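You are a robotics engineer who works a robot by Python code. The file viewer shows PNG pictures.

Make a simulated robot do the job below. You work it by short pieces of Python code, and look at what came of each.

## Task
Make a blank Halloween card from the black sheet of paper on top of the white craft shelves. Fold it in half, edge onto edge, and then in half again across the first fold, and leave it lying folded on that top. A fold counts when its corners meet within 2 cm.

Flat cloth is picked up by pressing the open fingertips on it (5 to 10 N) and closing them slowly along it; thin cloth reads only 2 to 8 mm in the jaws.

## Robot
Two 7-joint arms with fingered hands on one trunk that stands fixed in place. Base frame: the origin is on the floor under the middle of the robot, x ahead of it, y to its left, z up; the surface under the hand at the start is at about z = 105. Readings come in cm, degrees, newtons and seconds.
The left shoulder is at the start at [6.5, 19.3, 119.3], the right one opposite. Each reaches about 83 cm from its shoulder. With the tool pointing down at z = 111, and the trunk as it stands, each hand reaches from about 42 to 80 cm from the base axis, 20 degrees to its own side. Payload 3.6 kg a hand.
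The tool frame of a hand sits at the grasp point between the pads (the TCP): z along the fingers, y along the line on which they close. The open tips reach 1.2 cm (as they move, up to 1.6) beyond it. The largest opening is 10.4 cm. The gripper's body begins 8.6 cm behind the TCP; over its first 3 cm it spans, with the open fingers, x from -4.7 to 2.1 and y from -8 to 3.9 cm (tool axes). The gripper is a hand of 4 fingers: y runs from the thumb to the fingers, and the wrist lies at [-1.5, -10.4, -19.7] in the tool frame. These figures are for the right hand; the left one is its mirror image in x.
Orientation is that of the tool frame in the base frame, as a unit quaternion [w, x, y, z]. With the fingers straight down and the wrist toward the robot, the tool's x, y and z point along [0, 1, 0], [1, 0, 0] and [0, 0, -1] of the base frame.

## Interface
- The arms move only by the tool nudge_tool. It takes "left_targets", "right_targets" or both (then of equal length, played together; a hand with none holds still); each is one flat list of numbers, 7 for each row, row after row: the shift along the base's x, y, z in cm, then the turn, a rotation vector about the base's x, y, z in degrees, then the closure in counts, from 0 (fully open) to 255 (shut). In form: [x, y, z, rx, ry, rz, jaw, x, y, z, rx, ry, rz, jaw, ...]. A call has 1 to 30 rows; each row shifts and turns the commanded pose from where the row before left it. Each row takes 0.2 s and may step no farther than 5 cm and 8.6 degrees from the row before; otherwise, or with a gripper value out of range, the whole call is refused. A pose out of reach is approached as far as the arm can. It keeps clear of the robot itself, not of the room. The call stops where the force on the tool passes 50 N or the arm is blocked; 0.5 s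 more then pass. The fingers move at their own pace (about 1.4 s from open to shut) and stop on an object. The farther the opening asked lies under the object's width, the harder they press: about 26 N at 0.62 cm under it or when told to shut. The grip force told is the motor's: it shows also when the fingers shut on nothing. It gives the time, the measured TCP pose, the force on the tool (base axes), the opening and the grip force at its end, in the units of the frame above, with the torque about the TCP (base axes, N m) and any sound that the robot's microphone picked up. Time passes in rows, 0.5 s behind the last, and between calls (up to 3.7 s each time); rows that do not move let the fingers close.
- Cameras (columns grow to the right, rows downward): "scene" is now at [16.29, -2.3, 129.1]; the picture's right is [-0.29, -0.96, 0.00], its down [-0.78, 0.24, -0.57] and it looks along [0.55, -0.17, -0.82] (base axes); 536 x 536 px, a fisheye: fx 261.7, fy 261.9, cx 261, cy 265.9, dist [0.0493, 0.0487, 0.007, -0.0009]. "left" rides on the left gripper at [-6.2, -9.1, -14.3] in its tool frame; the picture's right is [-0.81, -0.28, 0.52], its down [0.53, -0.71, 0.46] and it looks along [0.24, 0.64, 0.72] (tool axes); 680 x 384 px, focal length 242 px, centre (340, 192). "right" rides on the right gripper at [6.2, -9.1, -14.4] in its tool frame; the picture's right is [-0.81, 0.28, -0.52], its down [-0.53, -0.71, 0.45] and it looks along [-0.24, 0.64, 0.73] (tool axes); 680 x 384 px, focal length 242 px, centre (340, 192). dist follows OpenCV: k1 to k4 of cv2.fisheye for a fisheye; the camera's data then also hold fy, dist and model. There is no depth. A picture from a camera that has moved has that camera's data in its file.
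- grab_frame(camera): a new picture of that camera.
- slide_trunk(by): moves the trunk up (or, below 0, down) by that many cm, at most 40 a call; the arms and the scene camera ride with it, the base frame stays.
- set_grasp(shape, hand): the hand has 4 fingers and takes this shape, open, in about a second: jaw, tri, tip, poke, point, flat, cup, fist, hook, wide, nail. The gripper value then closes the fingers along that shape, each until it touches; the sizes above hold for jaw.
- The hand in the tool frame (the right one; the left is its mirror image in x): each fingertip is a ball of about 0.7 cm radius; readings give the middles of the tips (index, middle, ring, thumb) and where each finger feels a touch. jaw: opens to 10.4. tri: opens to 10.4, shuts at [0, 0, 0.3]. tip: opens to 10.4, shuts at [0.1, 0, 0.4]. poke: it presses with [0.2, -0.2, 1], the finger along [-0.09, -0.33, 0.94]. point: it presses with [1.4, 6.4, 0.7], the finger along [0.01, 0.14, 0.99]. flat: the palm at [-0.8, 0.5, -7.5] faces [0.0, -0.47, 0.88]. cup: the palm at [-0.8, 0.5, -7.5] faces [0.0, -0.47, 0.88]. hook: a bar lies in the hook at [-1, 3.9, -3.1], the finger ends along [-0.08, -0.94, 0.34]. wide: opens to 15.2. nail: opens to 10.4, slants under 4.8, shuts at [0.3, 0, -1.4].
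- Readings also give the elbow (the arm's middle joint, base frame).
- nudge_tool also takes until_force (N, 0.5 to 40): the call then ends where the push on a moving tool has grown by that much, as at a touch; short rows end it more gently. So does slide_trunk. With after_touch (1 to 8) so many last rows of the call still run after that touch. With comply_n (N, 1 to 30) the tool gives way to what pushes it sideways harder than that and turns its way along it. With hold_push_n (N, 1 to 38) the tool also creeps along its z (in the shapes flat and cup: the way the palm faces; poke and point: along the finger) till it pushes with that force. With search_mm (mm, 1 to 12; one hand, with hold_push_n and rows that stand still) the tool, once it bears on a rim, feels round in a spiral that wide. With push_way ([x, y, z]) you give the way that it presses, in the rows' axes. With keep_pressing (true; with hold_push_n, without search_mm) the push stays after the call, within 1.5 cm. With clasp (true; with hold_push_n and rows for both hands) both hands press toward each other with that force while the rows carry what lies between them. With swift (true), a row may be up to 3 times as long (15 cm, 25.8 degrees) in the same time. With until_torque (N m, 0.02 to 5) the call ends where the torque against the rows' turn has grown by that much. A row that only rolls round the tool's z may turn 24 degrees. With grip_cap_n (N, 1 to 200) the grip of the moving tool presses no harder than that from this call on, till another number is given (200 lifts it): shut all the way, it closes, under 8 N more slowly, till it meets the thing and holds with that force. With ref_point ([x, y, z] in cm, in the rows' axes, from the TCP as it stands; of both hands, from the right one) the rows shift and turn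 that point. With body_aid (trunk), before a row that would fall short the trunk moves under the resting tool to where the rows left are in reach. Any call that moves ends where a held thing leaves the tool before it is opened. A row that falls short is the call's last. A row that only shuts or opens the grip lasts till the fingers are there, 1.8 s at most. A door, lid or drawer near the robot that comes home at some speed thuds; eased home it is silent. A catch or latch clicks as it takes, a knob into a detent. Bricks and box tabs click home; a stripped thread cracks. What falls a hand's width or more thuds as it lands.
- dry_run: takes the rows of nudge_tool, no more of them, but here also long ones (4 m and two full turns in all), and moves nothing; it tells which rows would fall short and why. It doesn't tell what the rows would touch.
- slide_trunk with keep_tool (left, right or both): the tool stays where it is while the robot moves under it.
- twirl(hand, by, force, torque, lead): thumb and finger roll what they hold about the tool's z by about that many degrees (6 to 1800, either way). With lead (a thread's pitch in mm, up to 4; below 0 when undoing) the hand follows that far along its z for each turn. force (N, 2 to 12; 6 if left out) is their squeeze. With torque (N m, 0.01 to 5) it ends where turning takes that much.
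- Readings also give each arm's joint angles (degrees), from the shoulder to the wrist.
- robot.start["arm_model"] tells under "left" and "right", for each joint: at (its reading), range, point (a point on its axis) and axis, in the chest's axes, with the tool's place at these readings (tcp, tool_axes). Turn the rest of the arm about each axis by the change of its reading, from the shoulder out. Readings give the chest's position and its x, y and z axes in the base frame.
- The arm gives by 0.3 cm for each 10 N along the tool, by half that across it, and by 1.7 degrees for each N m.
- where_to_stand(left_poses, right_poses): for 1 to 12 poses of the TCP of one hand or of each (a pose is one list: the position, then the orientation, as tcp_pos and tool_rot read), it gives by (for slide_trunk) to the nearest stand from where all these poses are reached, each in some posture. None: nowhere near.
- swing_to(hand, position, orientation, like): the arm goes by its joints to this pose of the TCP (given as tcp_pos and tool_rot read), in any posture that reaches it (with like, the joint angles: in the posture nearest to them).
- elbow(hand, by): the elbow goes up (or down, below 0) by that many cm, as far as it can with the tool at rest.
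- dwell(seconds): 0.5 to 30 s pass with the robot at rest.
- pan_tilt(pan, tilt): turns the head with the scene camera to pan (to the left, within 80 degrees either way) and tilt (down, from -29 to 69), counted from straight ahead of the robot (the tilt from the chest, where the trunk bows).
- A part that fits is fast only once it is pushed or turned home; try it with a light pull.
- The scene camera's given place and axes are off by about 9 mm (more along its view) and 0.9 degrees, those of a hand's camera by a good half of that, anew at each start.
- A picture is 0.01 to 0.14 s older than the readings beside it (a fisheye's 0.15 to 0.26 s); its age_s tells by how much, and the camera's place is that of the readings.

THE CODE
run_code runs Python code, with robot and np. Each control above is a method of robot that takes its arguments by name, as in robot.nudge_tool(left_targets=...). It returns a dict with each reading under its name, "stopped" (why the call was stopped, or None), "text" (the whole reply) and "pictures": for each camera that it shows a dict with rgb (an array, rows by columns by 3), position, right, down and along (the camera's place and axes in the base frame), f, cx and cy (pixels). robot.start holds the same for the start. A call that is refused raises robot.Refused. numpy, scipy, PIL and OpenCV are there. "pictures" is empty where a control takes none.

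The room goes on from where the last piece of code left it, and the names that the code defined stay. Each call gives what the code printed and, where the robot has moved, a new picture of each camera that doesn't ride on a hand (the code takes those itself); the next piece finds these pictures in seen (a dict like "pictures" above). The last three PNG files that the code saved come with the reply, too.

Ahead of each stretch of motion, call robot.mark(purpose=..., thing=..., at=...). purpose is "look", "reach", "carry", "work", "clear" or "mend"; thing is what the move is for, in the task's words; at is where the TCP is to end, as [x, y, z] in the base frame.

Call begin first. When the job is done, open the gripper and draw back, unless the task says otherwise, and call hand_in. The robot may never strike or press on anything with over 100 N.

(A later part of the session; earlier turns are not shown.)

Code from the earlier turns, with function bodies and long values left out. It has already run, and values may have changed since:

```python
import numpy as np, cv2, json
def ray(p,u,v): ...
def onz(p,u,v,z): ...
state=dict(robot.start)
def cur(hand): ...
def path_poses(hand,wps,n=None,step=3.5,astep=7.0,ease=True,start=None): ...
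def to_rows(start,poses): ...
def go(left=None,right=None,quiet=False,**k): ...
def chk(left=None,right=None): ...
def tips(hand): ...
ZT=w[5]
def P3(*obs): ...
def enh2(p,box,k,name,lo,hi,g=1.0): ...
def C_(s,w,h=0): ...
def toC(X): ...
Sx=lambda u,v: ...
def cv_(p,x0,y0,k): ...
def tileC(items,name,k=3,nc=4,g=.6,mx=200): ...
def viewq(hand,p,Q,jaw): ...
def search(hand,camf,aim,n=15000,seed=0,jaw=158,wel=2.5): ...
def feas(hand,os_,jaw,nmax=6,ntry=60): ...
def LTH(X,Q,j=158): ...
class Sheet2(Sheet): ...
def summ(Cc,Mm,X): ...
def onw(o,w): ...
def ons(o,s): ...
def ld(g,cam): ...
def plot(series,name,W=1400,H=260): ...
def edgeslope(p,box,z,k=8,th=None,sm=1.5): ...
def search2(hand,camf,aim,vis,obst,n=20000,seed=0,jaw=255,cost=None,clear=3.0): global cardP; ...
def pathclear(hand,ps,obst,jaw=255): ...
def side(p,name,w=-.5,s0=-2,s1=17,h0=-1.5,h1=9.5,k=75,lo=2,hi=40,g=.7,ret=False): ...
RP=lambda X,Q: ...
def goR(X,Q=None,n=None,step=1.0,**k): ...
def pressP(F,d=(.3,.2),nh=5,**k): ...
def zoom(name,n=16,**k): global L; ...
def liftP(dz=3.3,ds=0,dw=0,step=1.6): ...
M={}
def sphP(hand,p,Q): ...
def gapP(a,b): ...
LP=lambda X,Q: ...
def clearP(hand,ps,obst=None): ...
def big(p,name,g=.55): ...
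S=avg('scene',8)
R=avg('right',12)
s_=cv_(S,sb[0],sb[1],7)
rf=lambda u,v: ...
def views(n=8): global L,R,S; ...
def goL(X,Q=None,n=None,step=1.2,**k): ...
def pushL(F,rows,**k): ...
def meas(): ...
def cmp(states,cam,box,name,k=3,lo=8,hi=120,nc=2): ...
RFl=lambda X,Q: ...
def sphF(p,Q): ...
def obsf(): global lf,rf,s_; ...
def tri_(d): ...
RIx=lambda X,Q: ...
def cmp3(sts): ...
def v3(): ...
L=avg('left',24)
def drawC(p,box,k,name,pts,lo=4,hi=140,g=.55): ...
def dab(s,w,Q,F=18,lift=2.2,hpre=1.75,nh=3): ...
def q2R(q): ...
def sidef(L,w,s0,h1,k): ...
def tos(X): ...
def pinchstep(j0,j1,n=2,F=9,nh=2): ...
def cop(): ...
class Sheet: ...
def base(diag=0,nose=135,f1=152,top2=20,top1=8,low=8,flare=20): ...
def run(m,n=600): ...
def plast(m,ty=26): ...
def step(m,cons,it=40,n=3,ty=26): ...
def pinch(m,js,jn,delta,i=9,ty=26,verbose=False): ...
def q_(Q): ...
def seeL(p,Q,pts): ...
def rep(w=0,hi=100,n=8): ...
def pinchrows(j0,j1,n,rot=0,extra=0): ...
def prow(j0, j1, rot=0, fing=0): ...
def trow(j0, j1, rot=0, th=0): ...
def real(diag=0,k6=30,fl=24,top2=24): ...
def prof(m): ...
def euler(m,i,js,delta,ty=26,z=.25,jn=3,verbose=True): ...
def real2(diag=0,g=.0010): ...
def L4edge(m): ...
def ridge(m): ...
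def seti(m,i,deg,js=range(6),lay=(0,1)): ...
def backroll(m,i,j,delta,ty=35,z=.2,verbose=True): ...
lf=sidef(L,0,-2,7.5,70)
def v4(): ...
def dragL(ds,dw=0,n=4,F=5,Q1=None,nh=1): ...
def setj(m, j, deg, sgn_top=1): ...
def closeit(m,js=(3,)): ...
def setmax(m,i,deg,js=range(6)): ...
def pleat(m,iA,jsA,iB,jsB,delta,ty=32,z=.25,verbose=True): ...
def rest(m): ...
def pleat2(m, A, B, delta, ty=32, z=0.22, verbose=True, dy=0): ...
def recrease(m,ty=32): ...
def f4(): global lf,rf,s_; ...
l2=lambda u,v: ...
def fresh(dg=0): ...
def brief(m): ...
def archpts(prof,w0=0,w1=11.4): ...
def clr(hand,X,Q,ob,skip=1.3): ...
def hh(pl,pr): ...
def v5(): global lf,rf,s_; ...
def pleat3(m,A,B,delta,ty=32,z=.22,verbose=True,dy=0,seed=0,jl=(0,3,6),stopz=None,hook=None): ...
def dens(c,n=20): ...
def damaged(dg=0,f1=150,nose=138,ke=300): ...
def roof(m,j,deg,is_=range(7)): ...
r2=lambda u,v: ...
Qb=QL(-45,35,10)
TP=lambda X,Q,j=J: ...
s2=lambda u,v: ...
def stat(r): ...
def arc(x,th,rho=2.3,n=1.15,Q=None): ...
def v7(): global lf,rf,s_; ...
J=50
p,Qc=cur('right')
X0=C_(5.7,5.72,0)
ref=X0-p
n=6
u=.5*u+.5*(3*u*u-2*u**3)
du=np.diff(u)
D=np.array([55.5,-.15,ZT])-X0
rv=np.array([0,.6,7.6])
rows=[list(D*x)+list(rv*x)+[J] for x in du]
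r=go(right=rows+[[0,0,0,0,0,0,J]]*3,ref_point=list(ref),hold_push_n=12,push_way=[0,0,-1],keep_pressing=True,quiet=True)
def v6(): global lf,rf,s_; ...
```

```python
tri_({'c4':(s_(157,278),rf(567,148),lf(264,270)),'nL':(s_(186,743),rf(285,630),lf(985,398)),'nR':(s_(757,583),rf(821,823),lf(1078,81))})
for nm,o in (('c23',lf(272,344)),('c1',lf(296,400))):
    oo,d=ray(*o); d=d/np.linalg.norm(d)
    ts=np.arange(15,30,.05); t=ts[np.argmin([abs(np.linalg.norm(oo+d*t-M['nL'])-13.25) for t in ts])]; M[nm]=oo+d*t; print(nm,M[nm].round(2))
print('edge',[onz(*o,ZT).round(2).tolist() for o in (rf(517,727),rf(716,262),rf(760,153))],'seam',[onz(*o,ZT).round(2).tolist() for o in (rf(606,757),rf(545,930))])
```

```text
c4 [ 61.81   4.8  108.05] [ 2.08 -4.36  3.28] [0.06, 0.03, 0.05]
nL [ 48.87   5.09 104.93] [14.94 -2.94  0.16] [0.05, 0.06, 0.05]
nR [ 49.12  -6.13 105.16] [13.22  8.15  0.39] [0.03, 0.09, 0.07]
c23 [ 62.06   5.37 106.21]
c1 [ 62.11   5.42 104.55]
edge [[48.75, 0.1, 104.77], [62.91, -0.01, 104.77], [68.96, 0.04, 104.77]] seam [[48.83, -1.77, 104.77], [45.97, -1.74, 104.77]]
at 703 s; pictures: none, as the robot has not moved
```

```python
p,Qc=cur('right'); ref=np.array([55.5,-.3,ZT])-p
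r=go(right=[[0,.18,0,0,.6,-.7,J]]*2+[[0,0,0,0,0,0,J]]*3,ref_point=list(ref),hold_push_n=16,push_way=[0,0,-1],keep_pressing=True,quiet=True); stat(r)
print(state['right_fingertips'],state['right_mean force'],state['right_ft_torque'],state['right_grip_force'])
wl=[LP([58.5,7.5,108.6],Qb),LP([55.0,3.3,108.0],Qb),arc(54.7,0,3.0,1.3),arc(54.7,22,2.8,1.1),arc(54.7,45,2.55,1.1)]
sl,pl=path_poses('left',wl,step=1.3); rl=to_rows(sl,pl); print([hh(a,cur('right')) for a in pl]); t=chk(left=rl); print(len(rl),t)
if t.startswith('every row') and r['stopped'] is None:
    robot.mark(purpose='mend',thing='black paper: ease the overhang down over the edge',at=list(wl[-1][0]))
    r=go(left=rl,quiet=True); stat(r); v6()
```

```text
704.2 None L [ 61.54   9.4  105.02] [0.3, 0.3, -0.4] R [[59.48, -1.04, 105.75], [49.86, -0.82, 105.95]] [0.1, -2.9, 16.5]
[[0.03, 5.19, 0.4], [-0.92, -0.36, -4.89], [-2.49, -0.75, -5.57], [0.02, -4.43, 0.29]] [0.09, -3.48, 15.05] [-0.01, -0.11, 0.01] 1.2
[10.2, 9.8, 9.2, 8.5, 7.8, 7.0, 5.7, 4.4, 3.3, 2.6, 2.2, 1.9, 1.9, 2.1, 1.9]
15 every row is in reach
left fingertips at the last pose, as now bent (base frame): [[54.5, 2.6, 103.7], [53.6, 6.1, 107.3], [54.3, 7.9, 107.5], [52.8, 4.8, 107.1]]
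708.4 None L [ 54.27   2.63 103.76] [0.0, 0.5, 1.1] R [[59.24, -0.88, 105.79], [49.74, -0.87, 105.95]] [1.4, -0.2, 15.8]
at 708 s; pictures: scene, s.png, r.png, l.png
```

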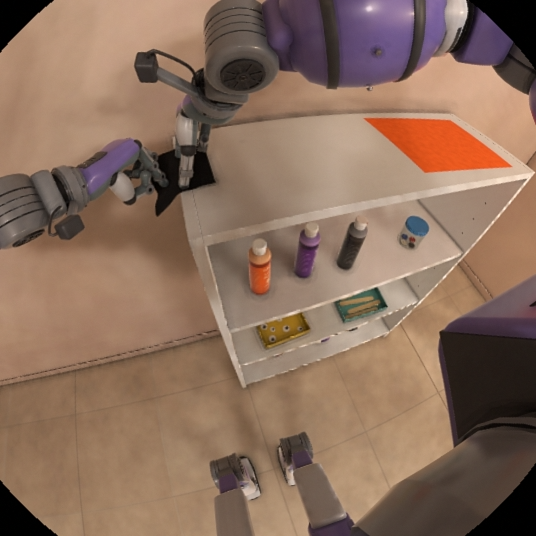

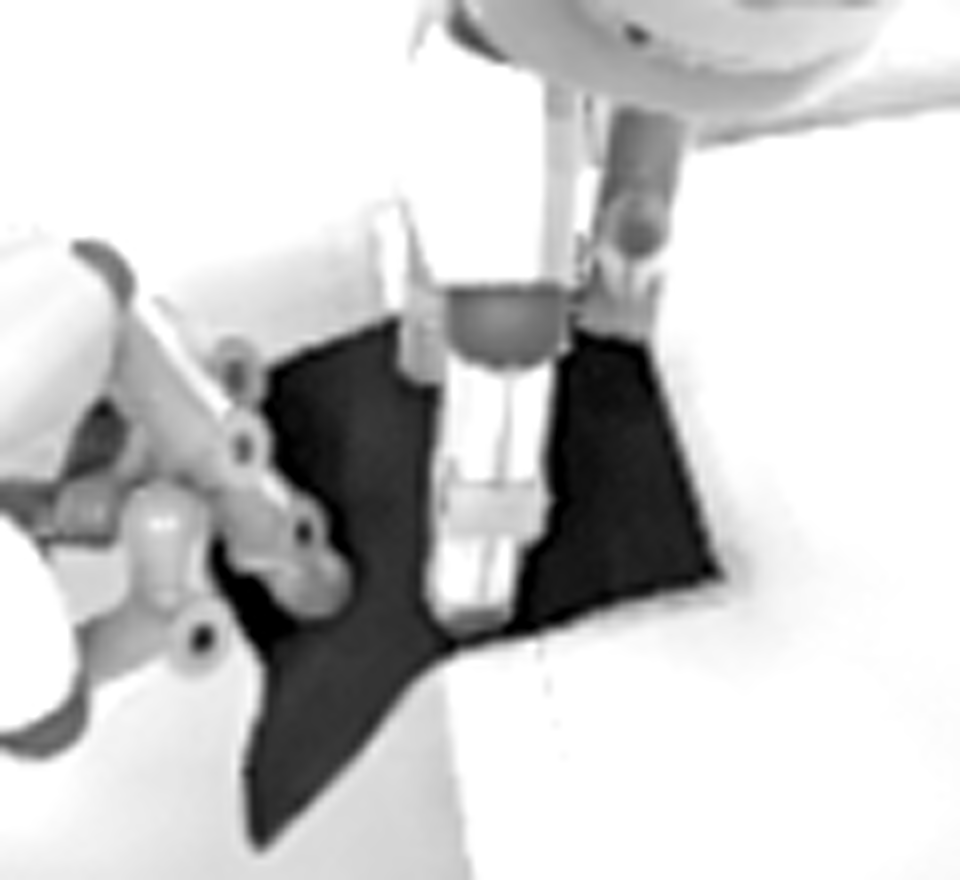

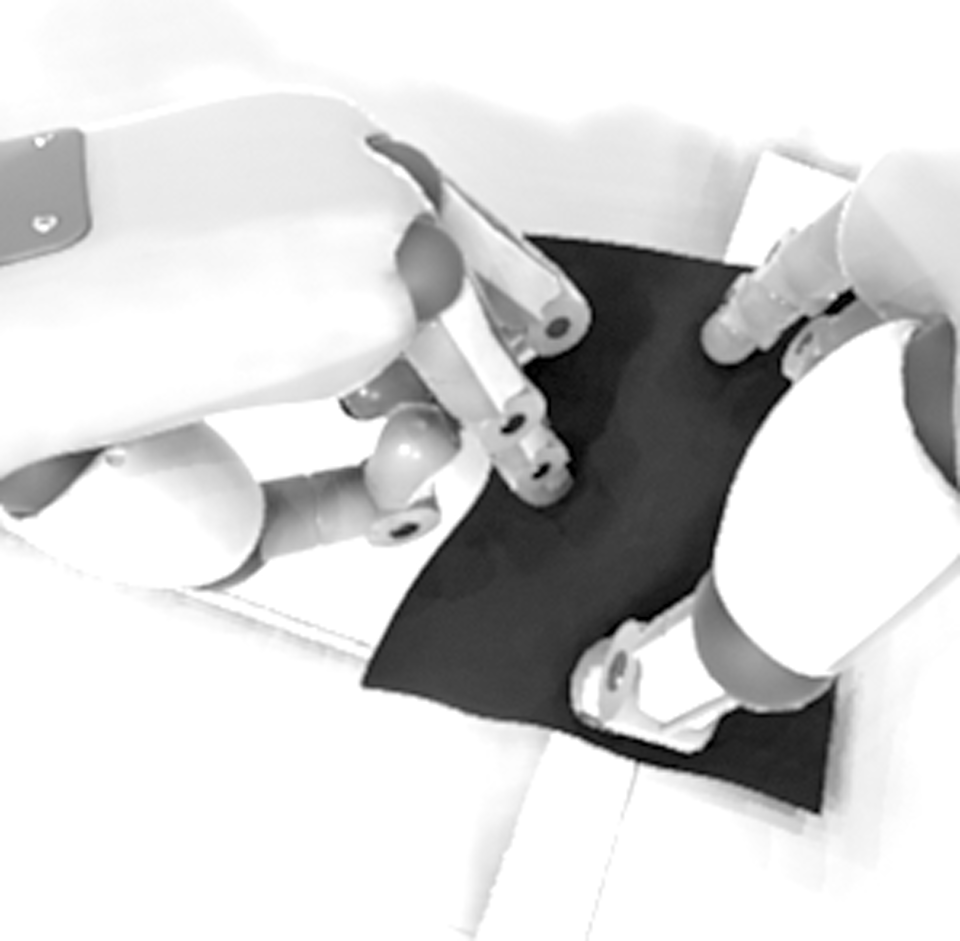

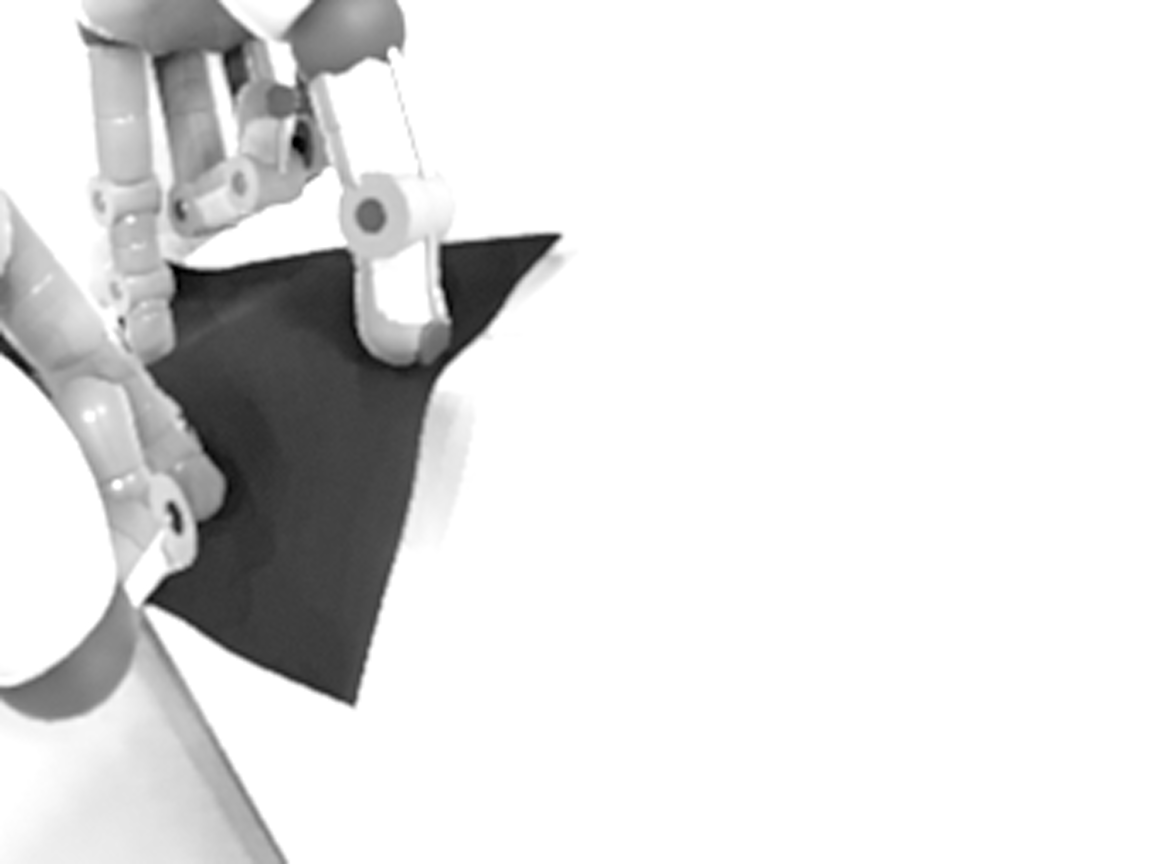

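```python
def arc2(x,th,rho,n=1.1,y0=.2):
    t=np.radians(th); return LP([x,y0+rho*np.cos(t)+n*np.sin(t),ZT-rho*np.sin(t)+n*np.cos(t)],Qb)
wl=[arc2(54.3,62,2.3),arc2(54.3,82,2.1)]
sl,pl=path_poses('left',wl,step=.6); rl=to_rows(sl,pl)
robot.mark(purpose='mend',thing='black paper: ease the overhang down over the edge',at=list(wl[-1][0]))
r=go(left=rl,quiet=True,until_force=10); stat(r); v6()
```

```text
709.6 None L [ 54.65   1.61 102.61] [-0.5, 1.1, -0.7] R [[59.26, -0.75, 105.67], [49.74, -0.84, 105.94]] [-0.2, -0.9, 16.0]
at 710 s; pictures: scene, s.png, r.png, l.png
```

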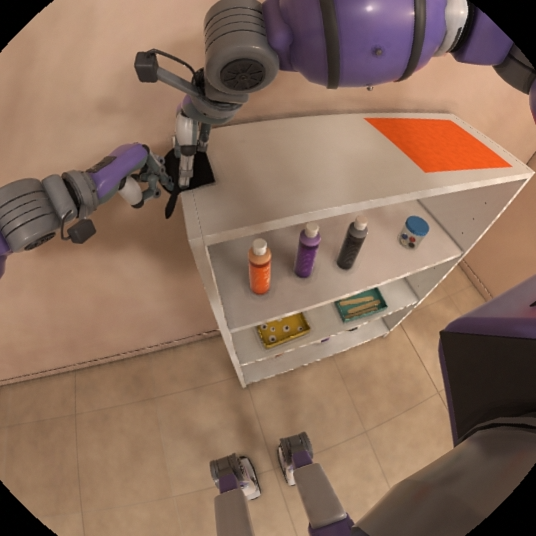

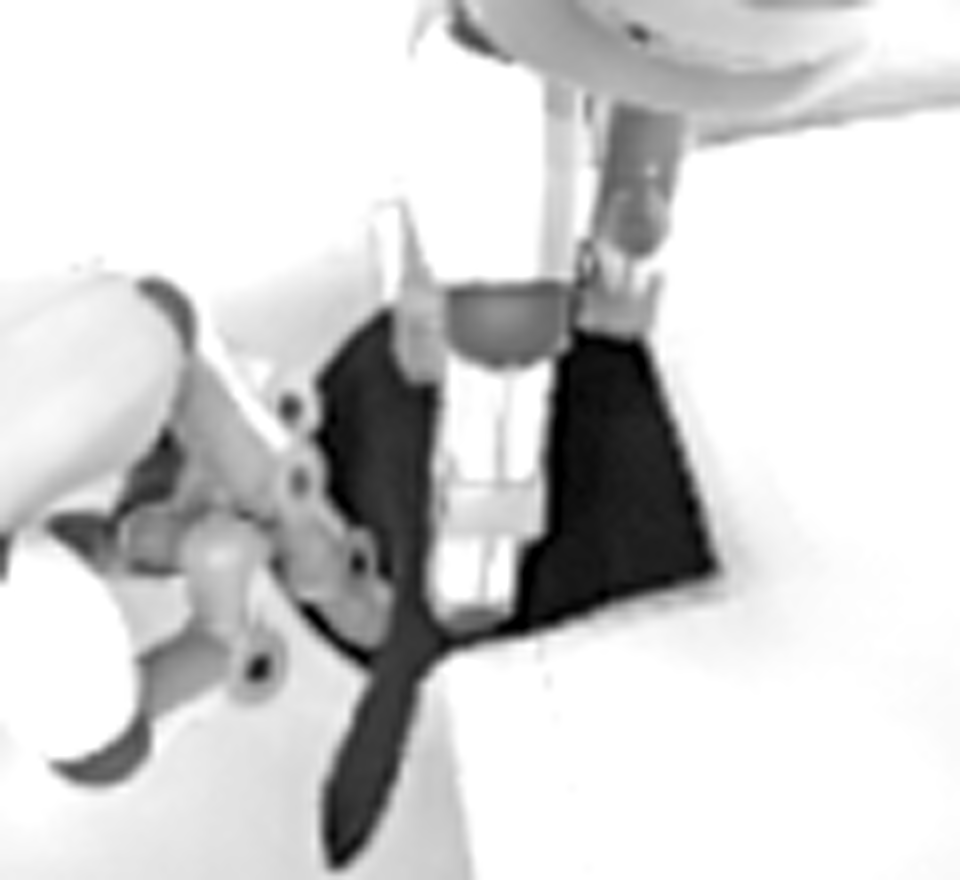

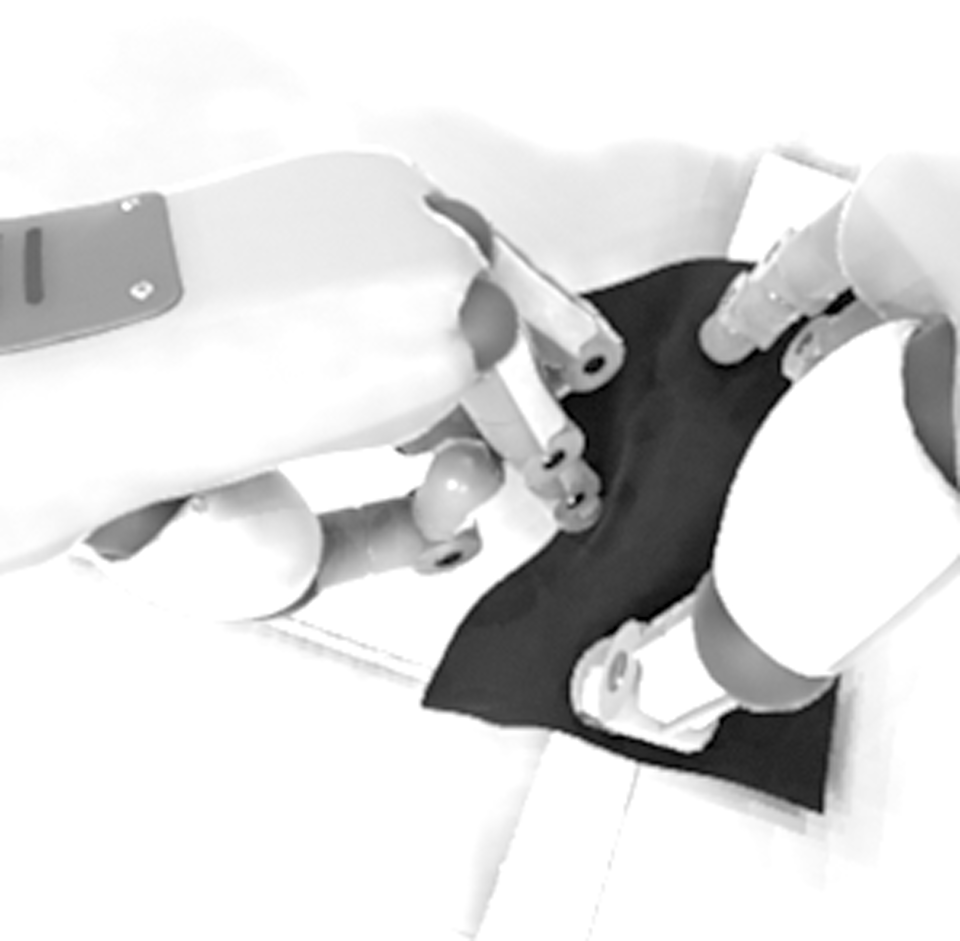

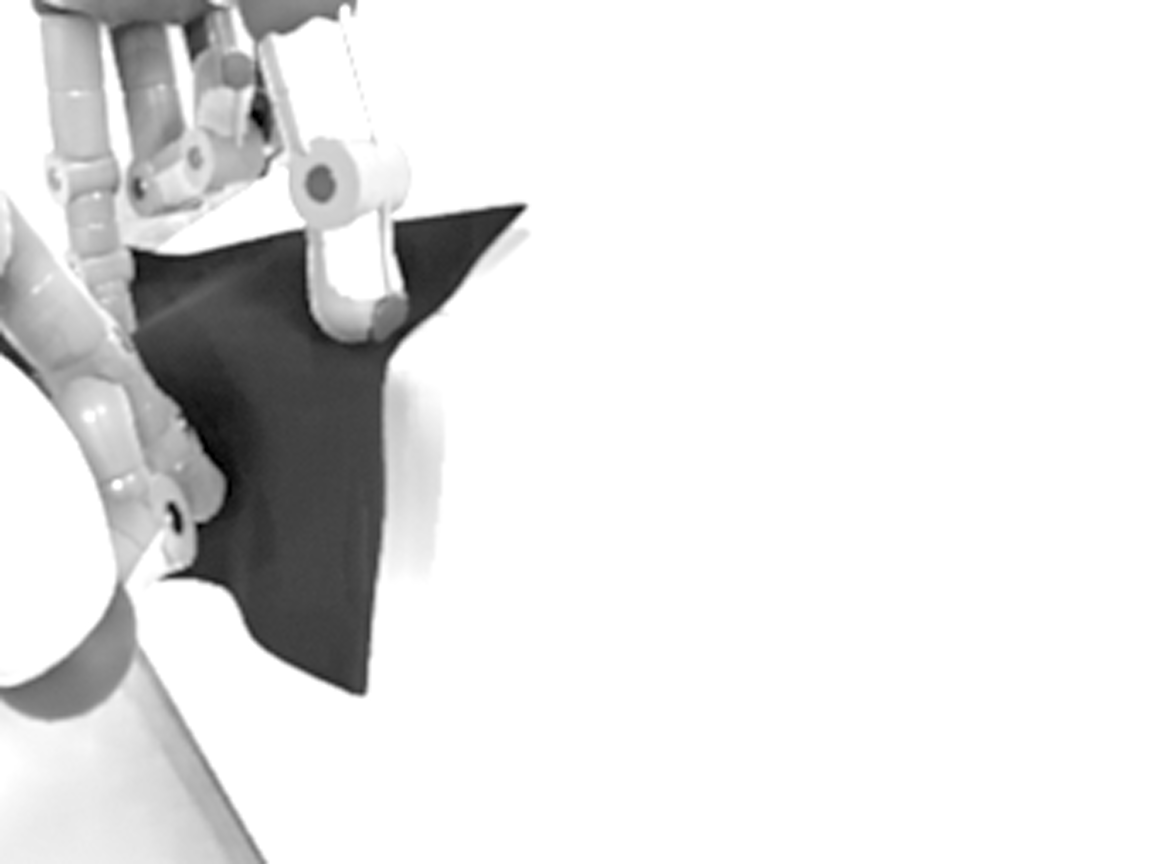

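```python
wl=[arc2(52.5,70,2.25),arc2(50.2,72,2.25),arc2(49.9,85,2.1),arc2(51.5,72,2.25),arc2(56.5,66,2.3),arc2(60.0,68,2.3),arc2(60.5,84,2.1)]
sl,pl=path_poses('left',wl,step=.85,ease=False); rl=to_rows(sl,pl); print(len(rl),min(hh(a,cur('right')) for a in pl)); t=chk(left=rl); print(t)
if t.startswith('every row'):
    robot.mark(purpose='mend',thing='black paper: ease the overhang down over the edge',at=list(wl[-1][0]))
    r=go(left=rl,quiet=True,until_force=10); stat(r); v6()
```

```text
20 1.3
every row is in reach
left fingertips at the last pose, as now bent (base frame): [[60.3, 1.6, 102.7], [59.4, 5.0, 106.4], [60.0, 6.8, 106.5], [58.5, 3.7, 106.2]]
716.5 None L [ 59.77   1.94 102.46] [-0.5, 2.2, -0.6] R [[59.27, -0.81, 105.73], [49.74, -0.84, 105.92]] [-0.1, -1.9, 15.8]
at 717 s; pictures: scene, s.png, r.png, l.png
```

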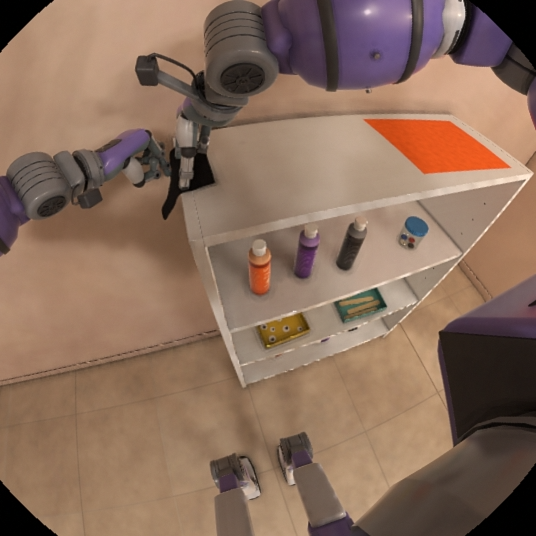

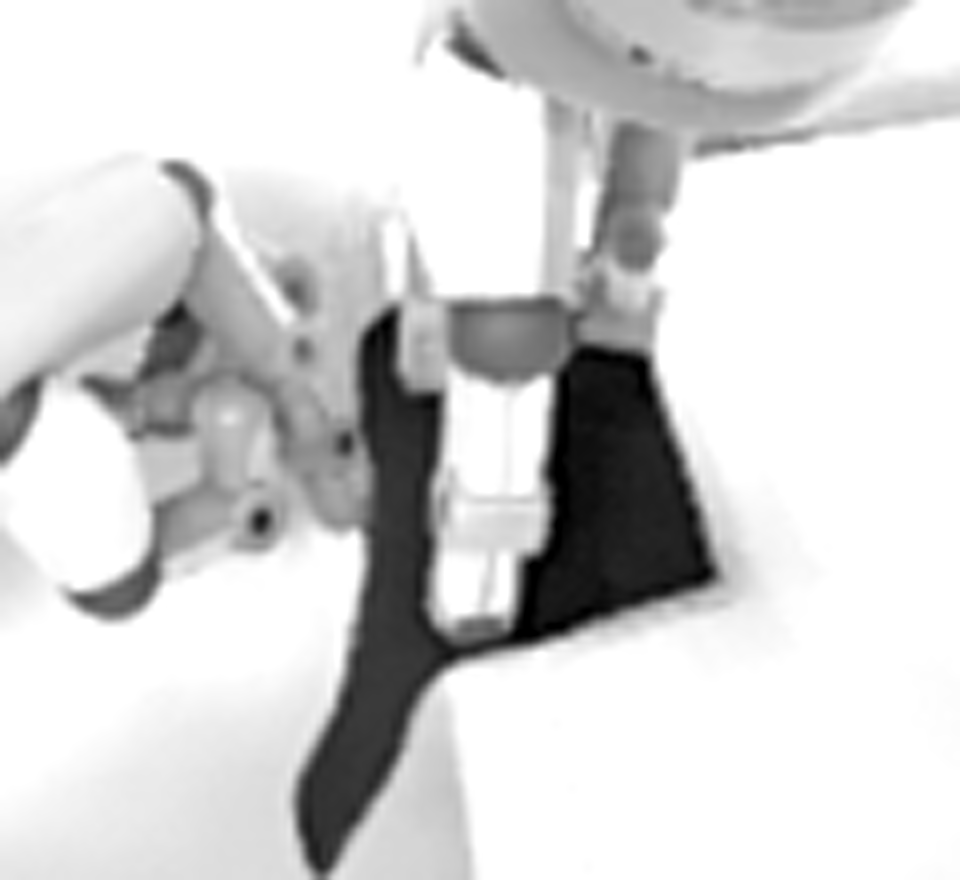

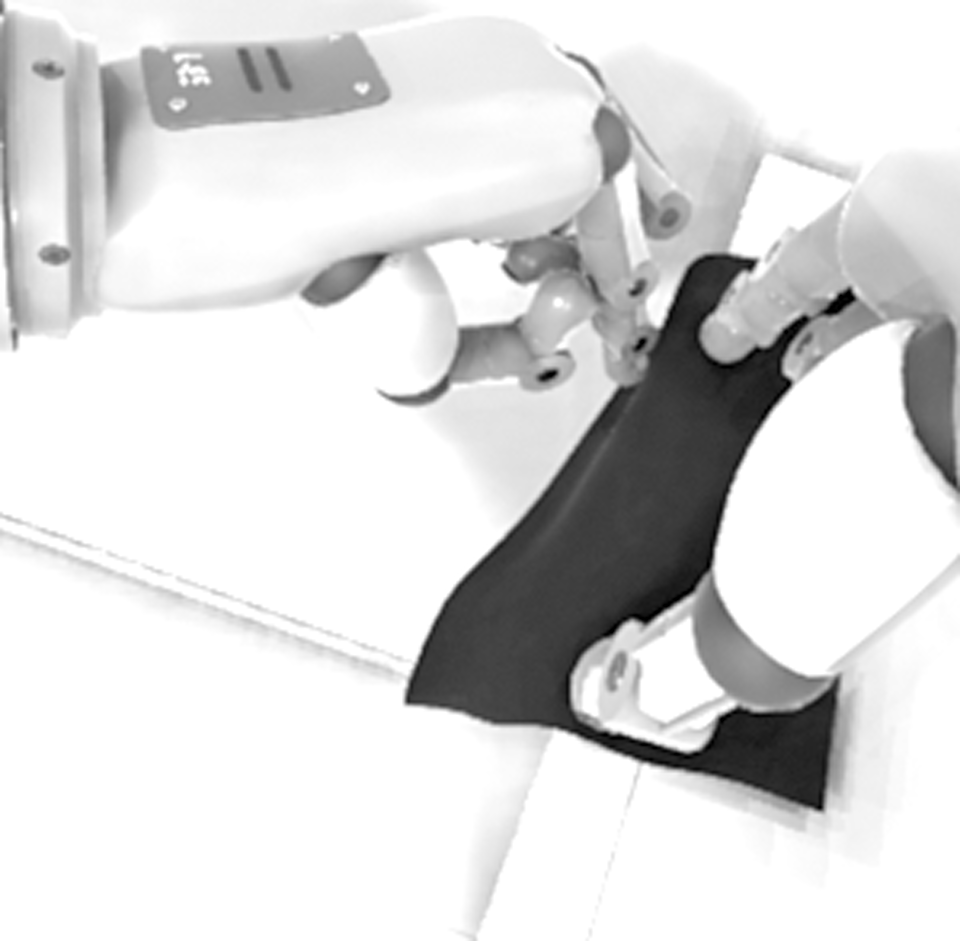

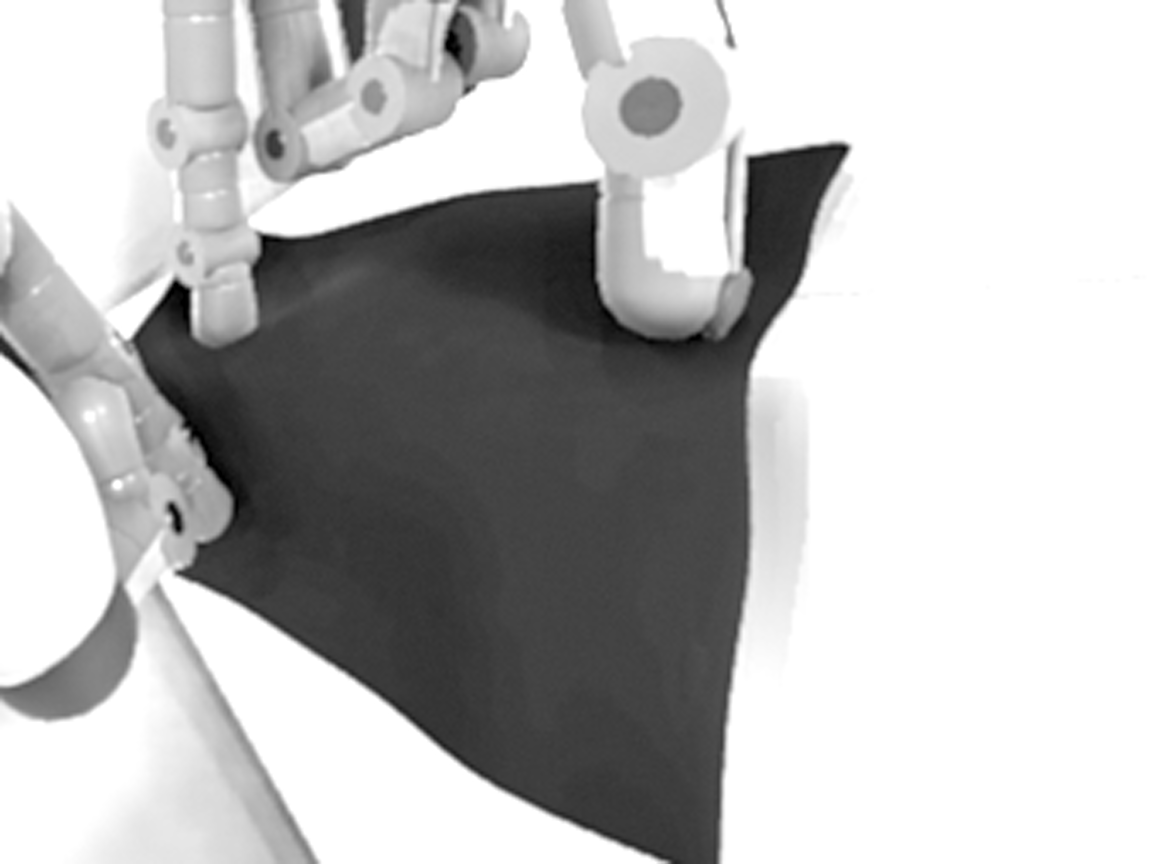

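```python
wl=[LP([60.0,3.6,103.3],Qb),LP([60.6,6.3,104.2],Qb),LP([61.5,9.0,102.5],Qb)]
sl,pl=path_poses('left',wl,step=1.3); rl=to_rows(sl,pl); t=chk(left=rl); print(len(rl),t)
if t.startswith('every row'):
    robot.mark(purpose='clear',thing='black paper',at=list(wl[-1][0]))
    r=go(left=rl,quiet=True); stat(r); v6()
```

```text
9 every row is in reach
left fingertips at the last pose, as now bent (base frame): [[61.0, 9.3, 102.3], [60.5, 12.5, 106.1], [61.2, 14.2, 106.3], [59.7, 11.1, 105.9]]
718.7 None L [ 61.52   8.91 102.43] [1.1, -0.2, 0.5] R [[59.28, -0.86, 105.67], [49.75, -0.87, 105.91]] [1.1, -1.8, 15.4]
at 719 s; pictures: scene, s.png, r.png, l.png
```

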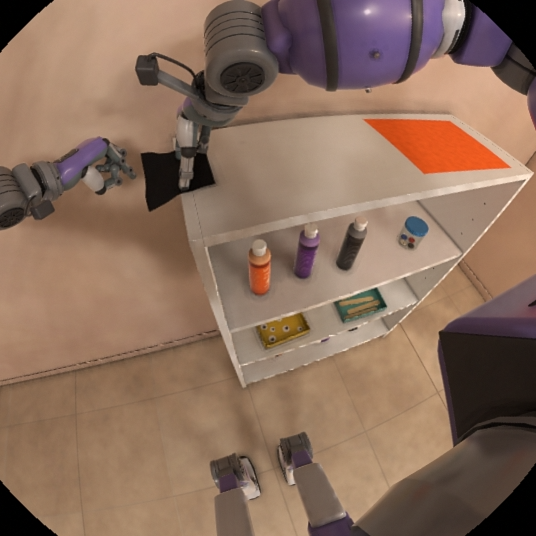

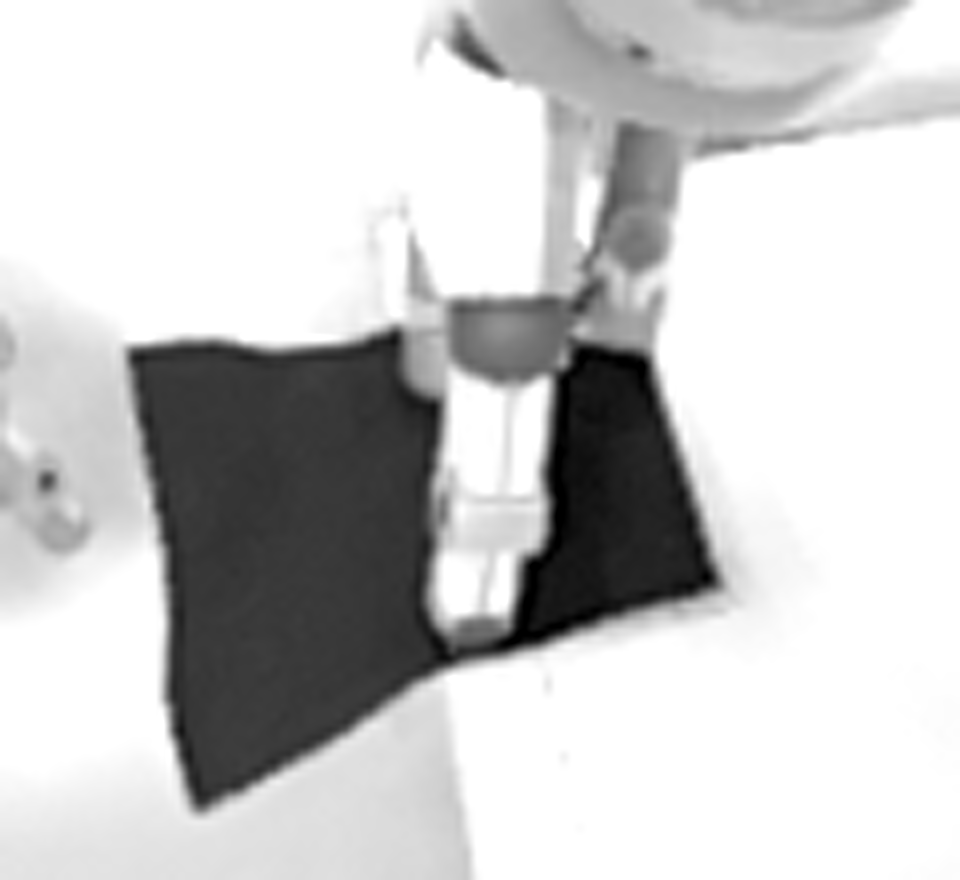

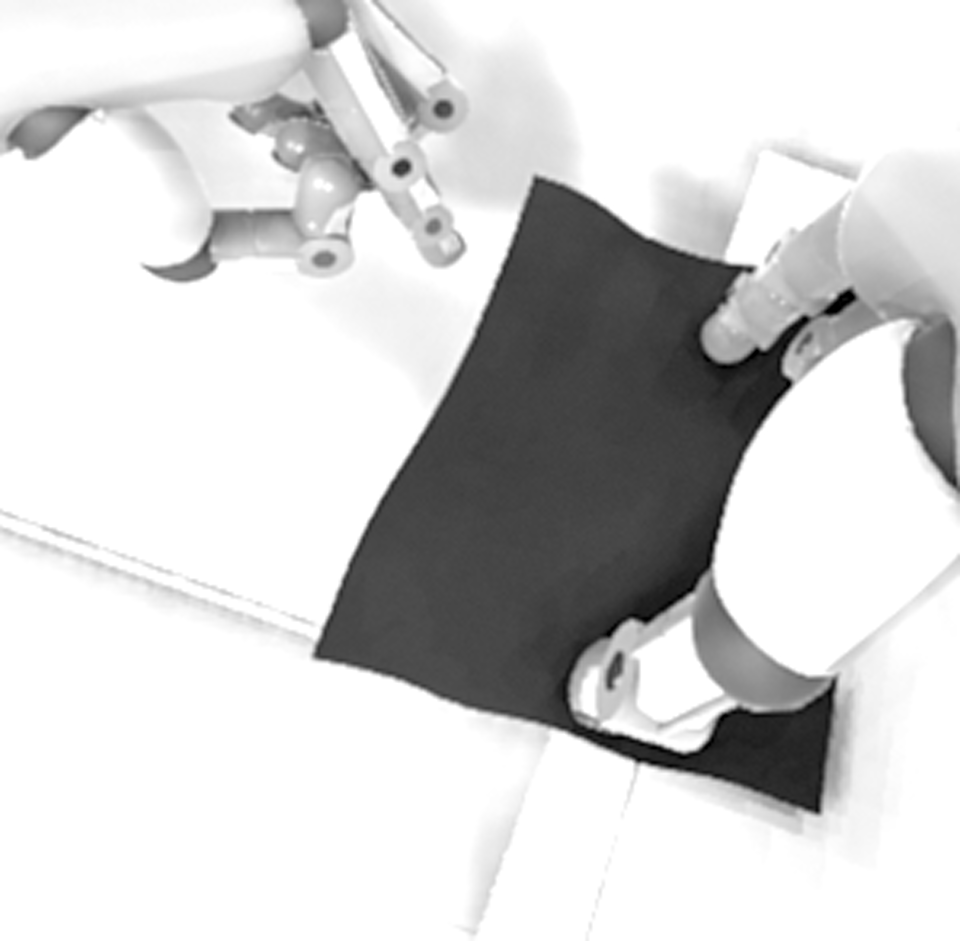

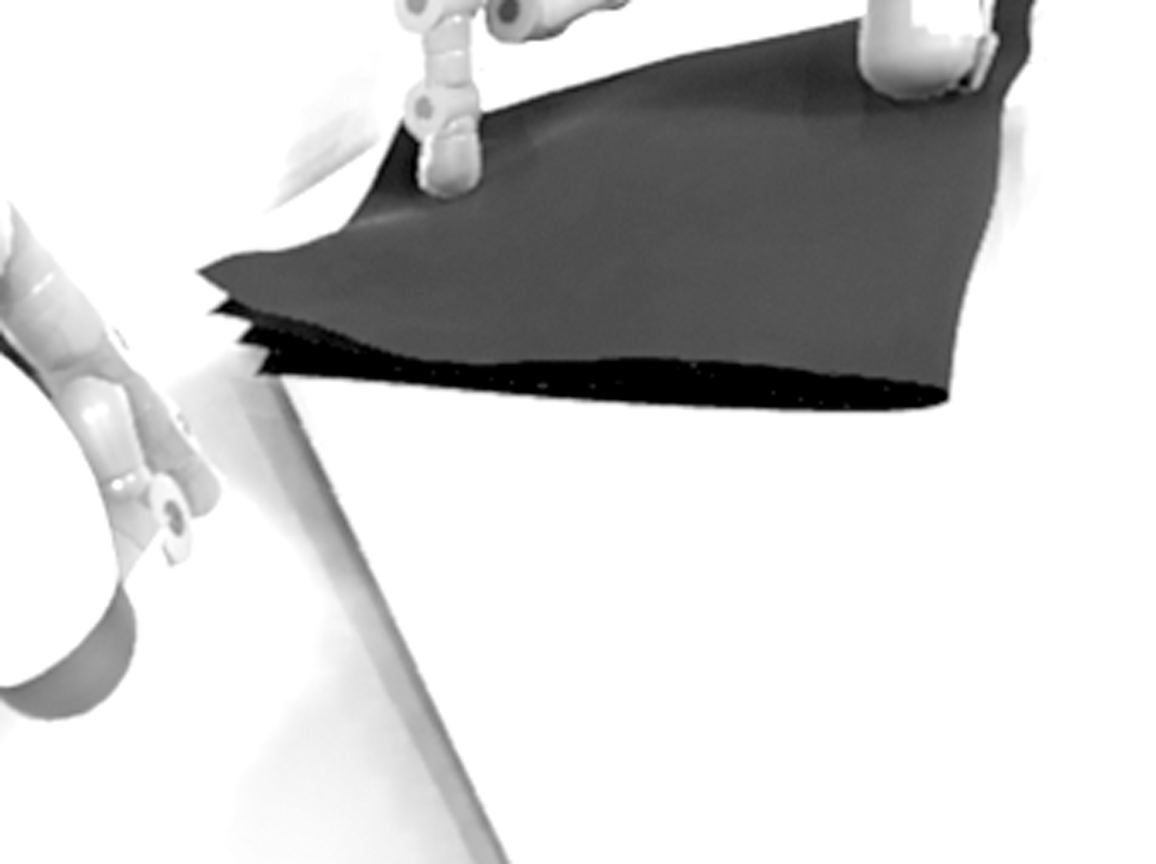

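```python
tri_({'c4':(s_(126,347),rf(535,176),lf(196,271)),'nL':(s_(197,813),rf(313,657),lf(949,400)),'nR':(s_(720,585),rf(821,813))})
def oncircle(o,ref,Lr=13.25):
    oo,d=ray(*o); d=d/np.linalg.norm(d); ts=np.arange(12,34,.05); t=ts[np.argmin([abs(np.linalg.norm(oo+d*t-ref)-Lr) for t in ts])]; return oo+d*t
for nm,o in (('c3',lf(209,311)),('c2',lf(238,342)),('c1',lf(258,374))):
    M[nm]=oncircle(o,M['nL']); print(nm,M[nm].round(2),np.linalg.norm(M[nm]-M['c4']).round(2))
# fold-2 profile from S and R
Sc=[(197,813),(270,778),(340,733),(400,690),(445,663),(520,648),(600,615),(720,585)]
Rc=[(313,657),(380,674),(430,693),(480,710),(550,729),(640,762),(720,778),(821,813)]
for q in Sc:
    best=min(((sum(P3(s_(*q),rf(*u))[1]),tuple(u)) for u in dens(Rc,15)))
    X,e=P3(s_(*q),rf(*best[1])); print(q,np.round(best[1]),(X-[0,0,ZT]).round(2),e)
```

```text
c4 [ 61.98   6.05 106.54] [ 2.08 -5.63  1.77] [0.07, 0.06, 0.02]
nL [ 49.03   5.54 103.11] [14.85 -3.41 -1.66] [0.11, 0.12, 0.02]
nR [ 49.06  -5.35 105.35] [13.38  7.38  0.58] [0.04, 0.04]
c3 [ 62.03   6.2  105.51] 1.04
c2 [ 62.22   5.69 104.35] 2.23
c1 [ 62.26   5.54 103.31] 3.28
(197, 813) [322. 659.] [49.08  5.47 -1.73] [0.02, 0.02]
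(270, 778) [390. 678.] [49.13  3.87 -1.39] [0.02, 0.02]
(340, 733) [457. 702.] [48.98  2.26 -0.66] [0.0, 0.0]
(400, 690) [517. 720.] [48.92  0.91  0.02] [0.0, 0.0]
(445, 663) [562. 733.] [48.89 -0.03  0.4 ] [0.01, 0.01]
(520, 648) [628. 758.] [48.89 -1.43  0.32] [0.03, 0.03]
(600, 615) [709. 776.] [49.02 -3.04  0.55] [0.03, 0.03]
(720, 585) [821. 813.] [49.06 -5.35  0.58] [0.04, 0.04]
at 719 s; pictures: none, as the robot has not moved
```

```python
wl=[LP([56,7.5,107.2],Qb),LP([50.6,3.6,106.3],Qb),arc2(50.0,30,2.7),arc2(50.0,60,2.25),arc2(50.0,85,1.85)]
sl,pl=path_poses('left',wl,step=1.4); rl=to_rows(sl,pl); print(len(rl),min(hh(a,cur('right')) for a in pl)); t=chk(left=rl); print(t)
if t.startswith('every row'):
    robot.mark(purpose='mend',thing='black paper: set the bend against the side',at=list(wl[-1][0]))
    r=go(left=rl,quiet=True); stat(r)
    r=go(left=[[0,-.15,0,0,0,0,0]]+[[0]*7]*4,hold_push_n=5,push_way=[0,-1,0],quiet=True); stat(r); v6()
```

```text
17 2.7
every row is in reach
left fingertips at the last pose, as now bent (base frame): [[49.9, 1.5, 103.0], [49.0, 5.0, 106.6], [49.6, 6.7, 106.8], [48.1, 3.6, 106.4]]
722.6 None L [ 50.13   1.58 102.9 ] [-0.1, 1.1, -0.8] R [[59.27, -0.84, 105.69], [49.74, -0.85, 105.91]] [1.0, -1.2, 15.5]
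724.1 None L [ 49.93   1.13 102.99] [-1.8, 1.0, 0.3] R [[59.27, -0.84, 105.69], [49.74, -0.85, 105.91]] [0.2, -2.0, 14.7]
at 724 s; pictures: scene, s.png, r.png, l.png
```

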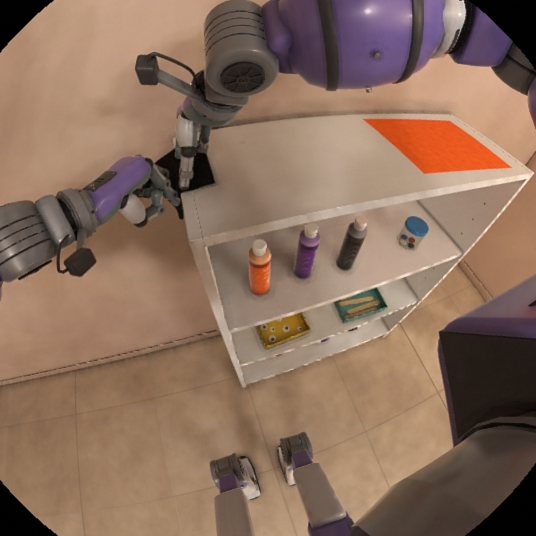

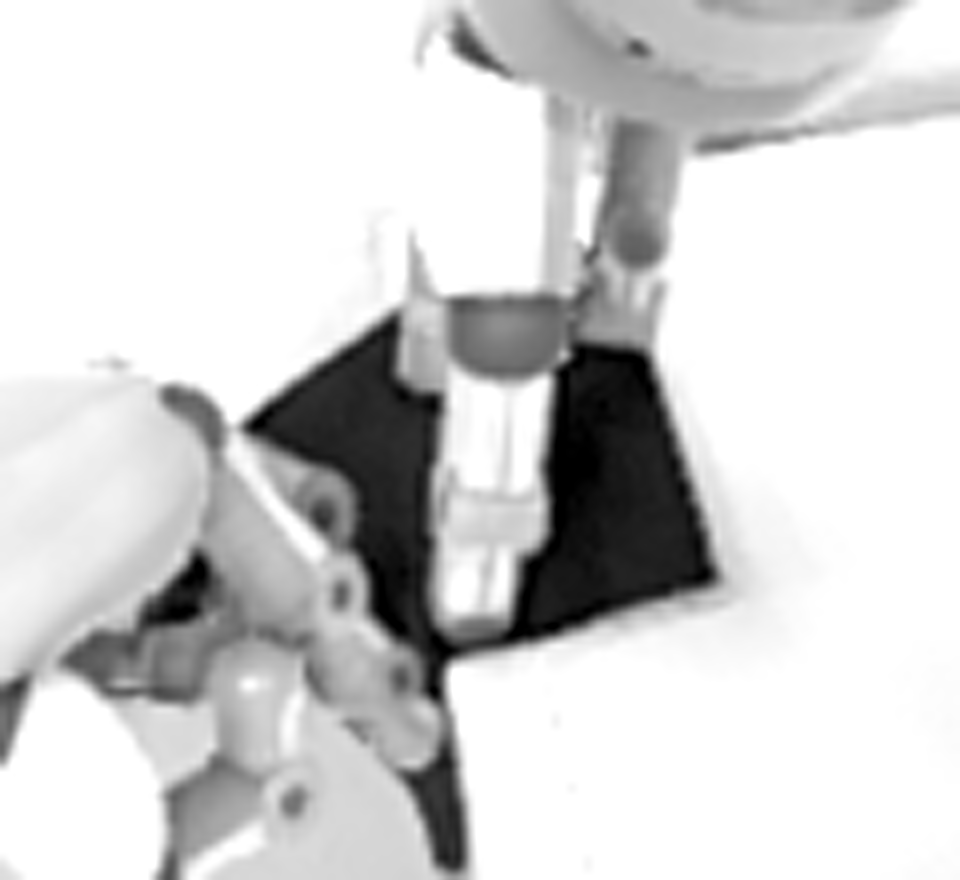

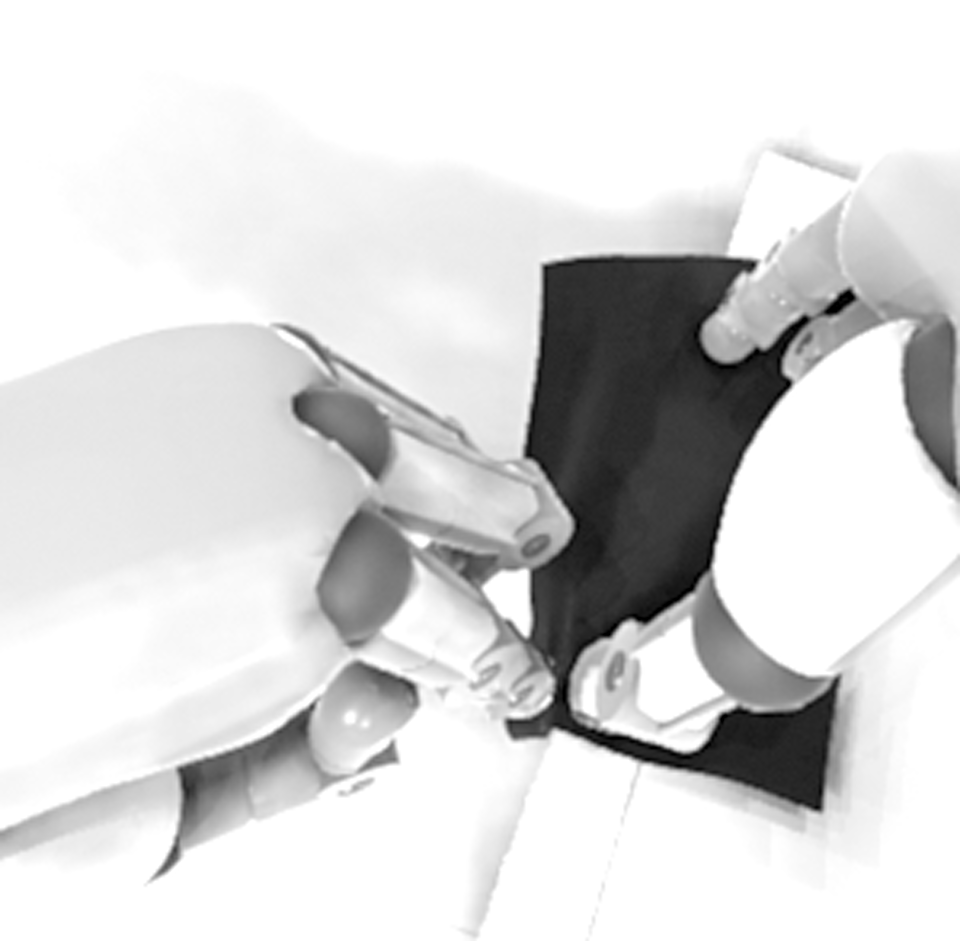

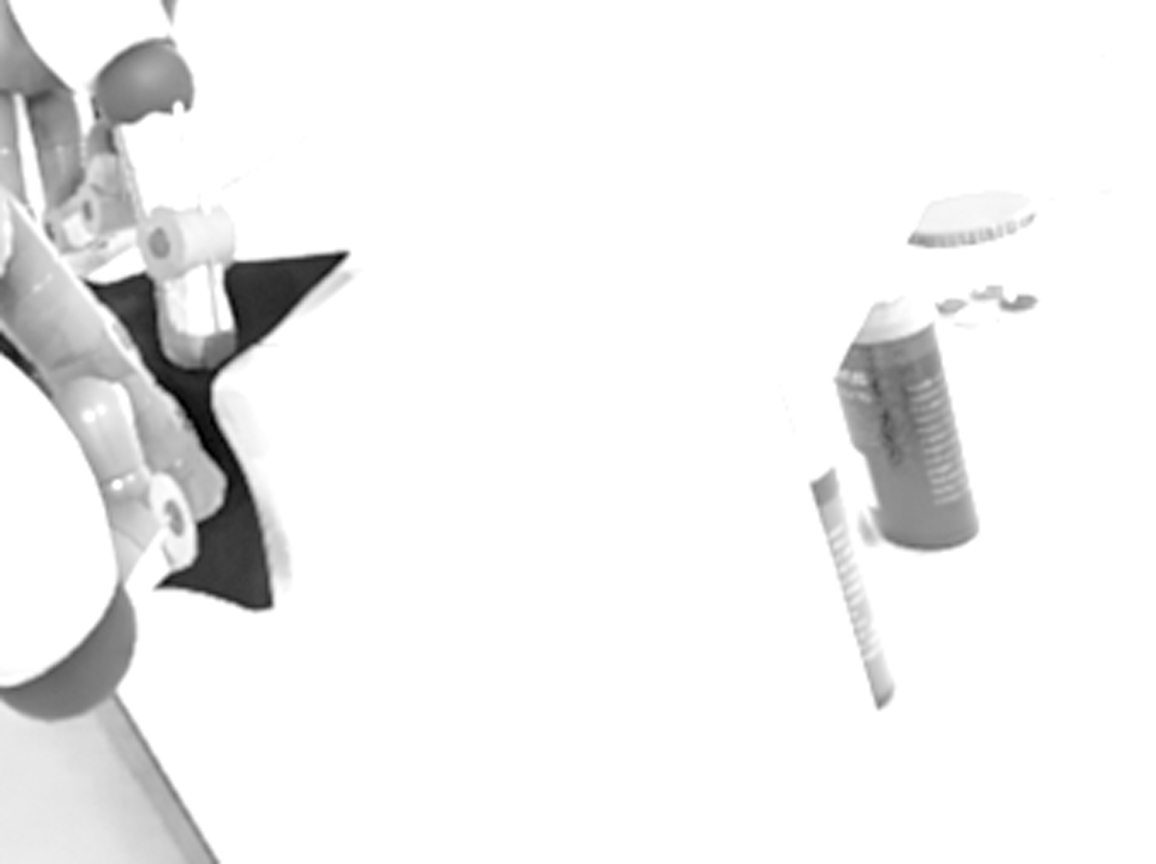

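```python
p,Qc=cur('left')
robot.mark(purpose='mend',thing='black paper: set the bend against the side',at=list(p+[11.1,0,0]))
r=go(left=[[0,-.1,0,0,0,0,0],[0]*7]+[[11.1/16,0,0,0,0,0,0]]*16+[[0]*7]*2,hold_push_n=4,push_way=[0,-1,0],quiet=True); stat(r); v6()
```

```text
728.3 None L [ 60.24   0.98 102.9 ] [-2.4, 3.7, -0.5] R [[59.44, -0.88, 105.67], [49.79, -0.85, 105.89]] [1.4, -1.1, 14.9]
at 728 s; pictures: scene, s.png, r.png, l.png
```

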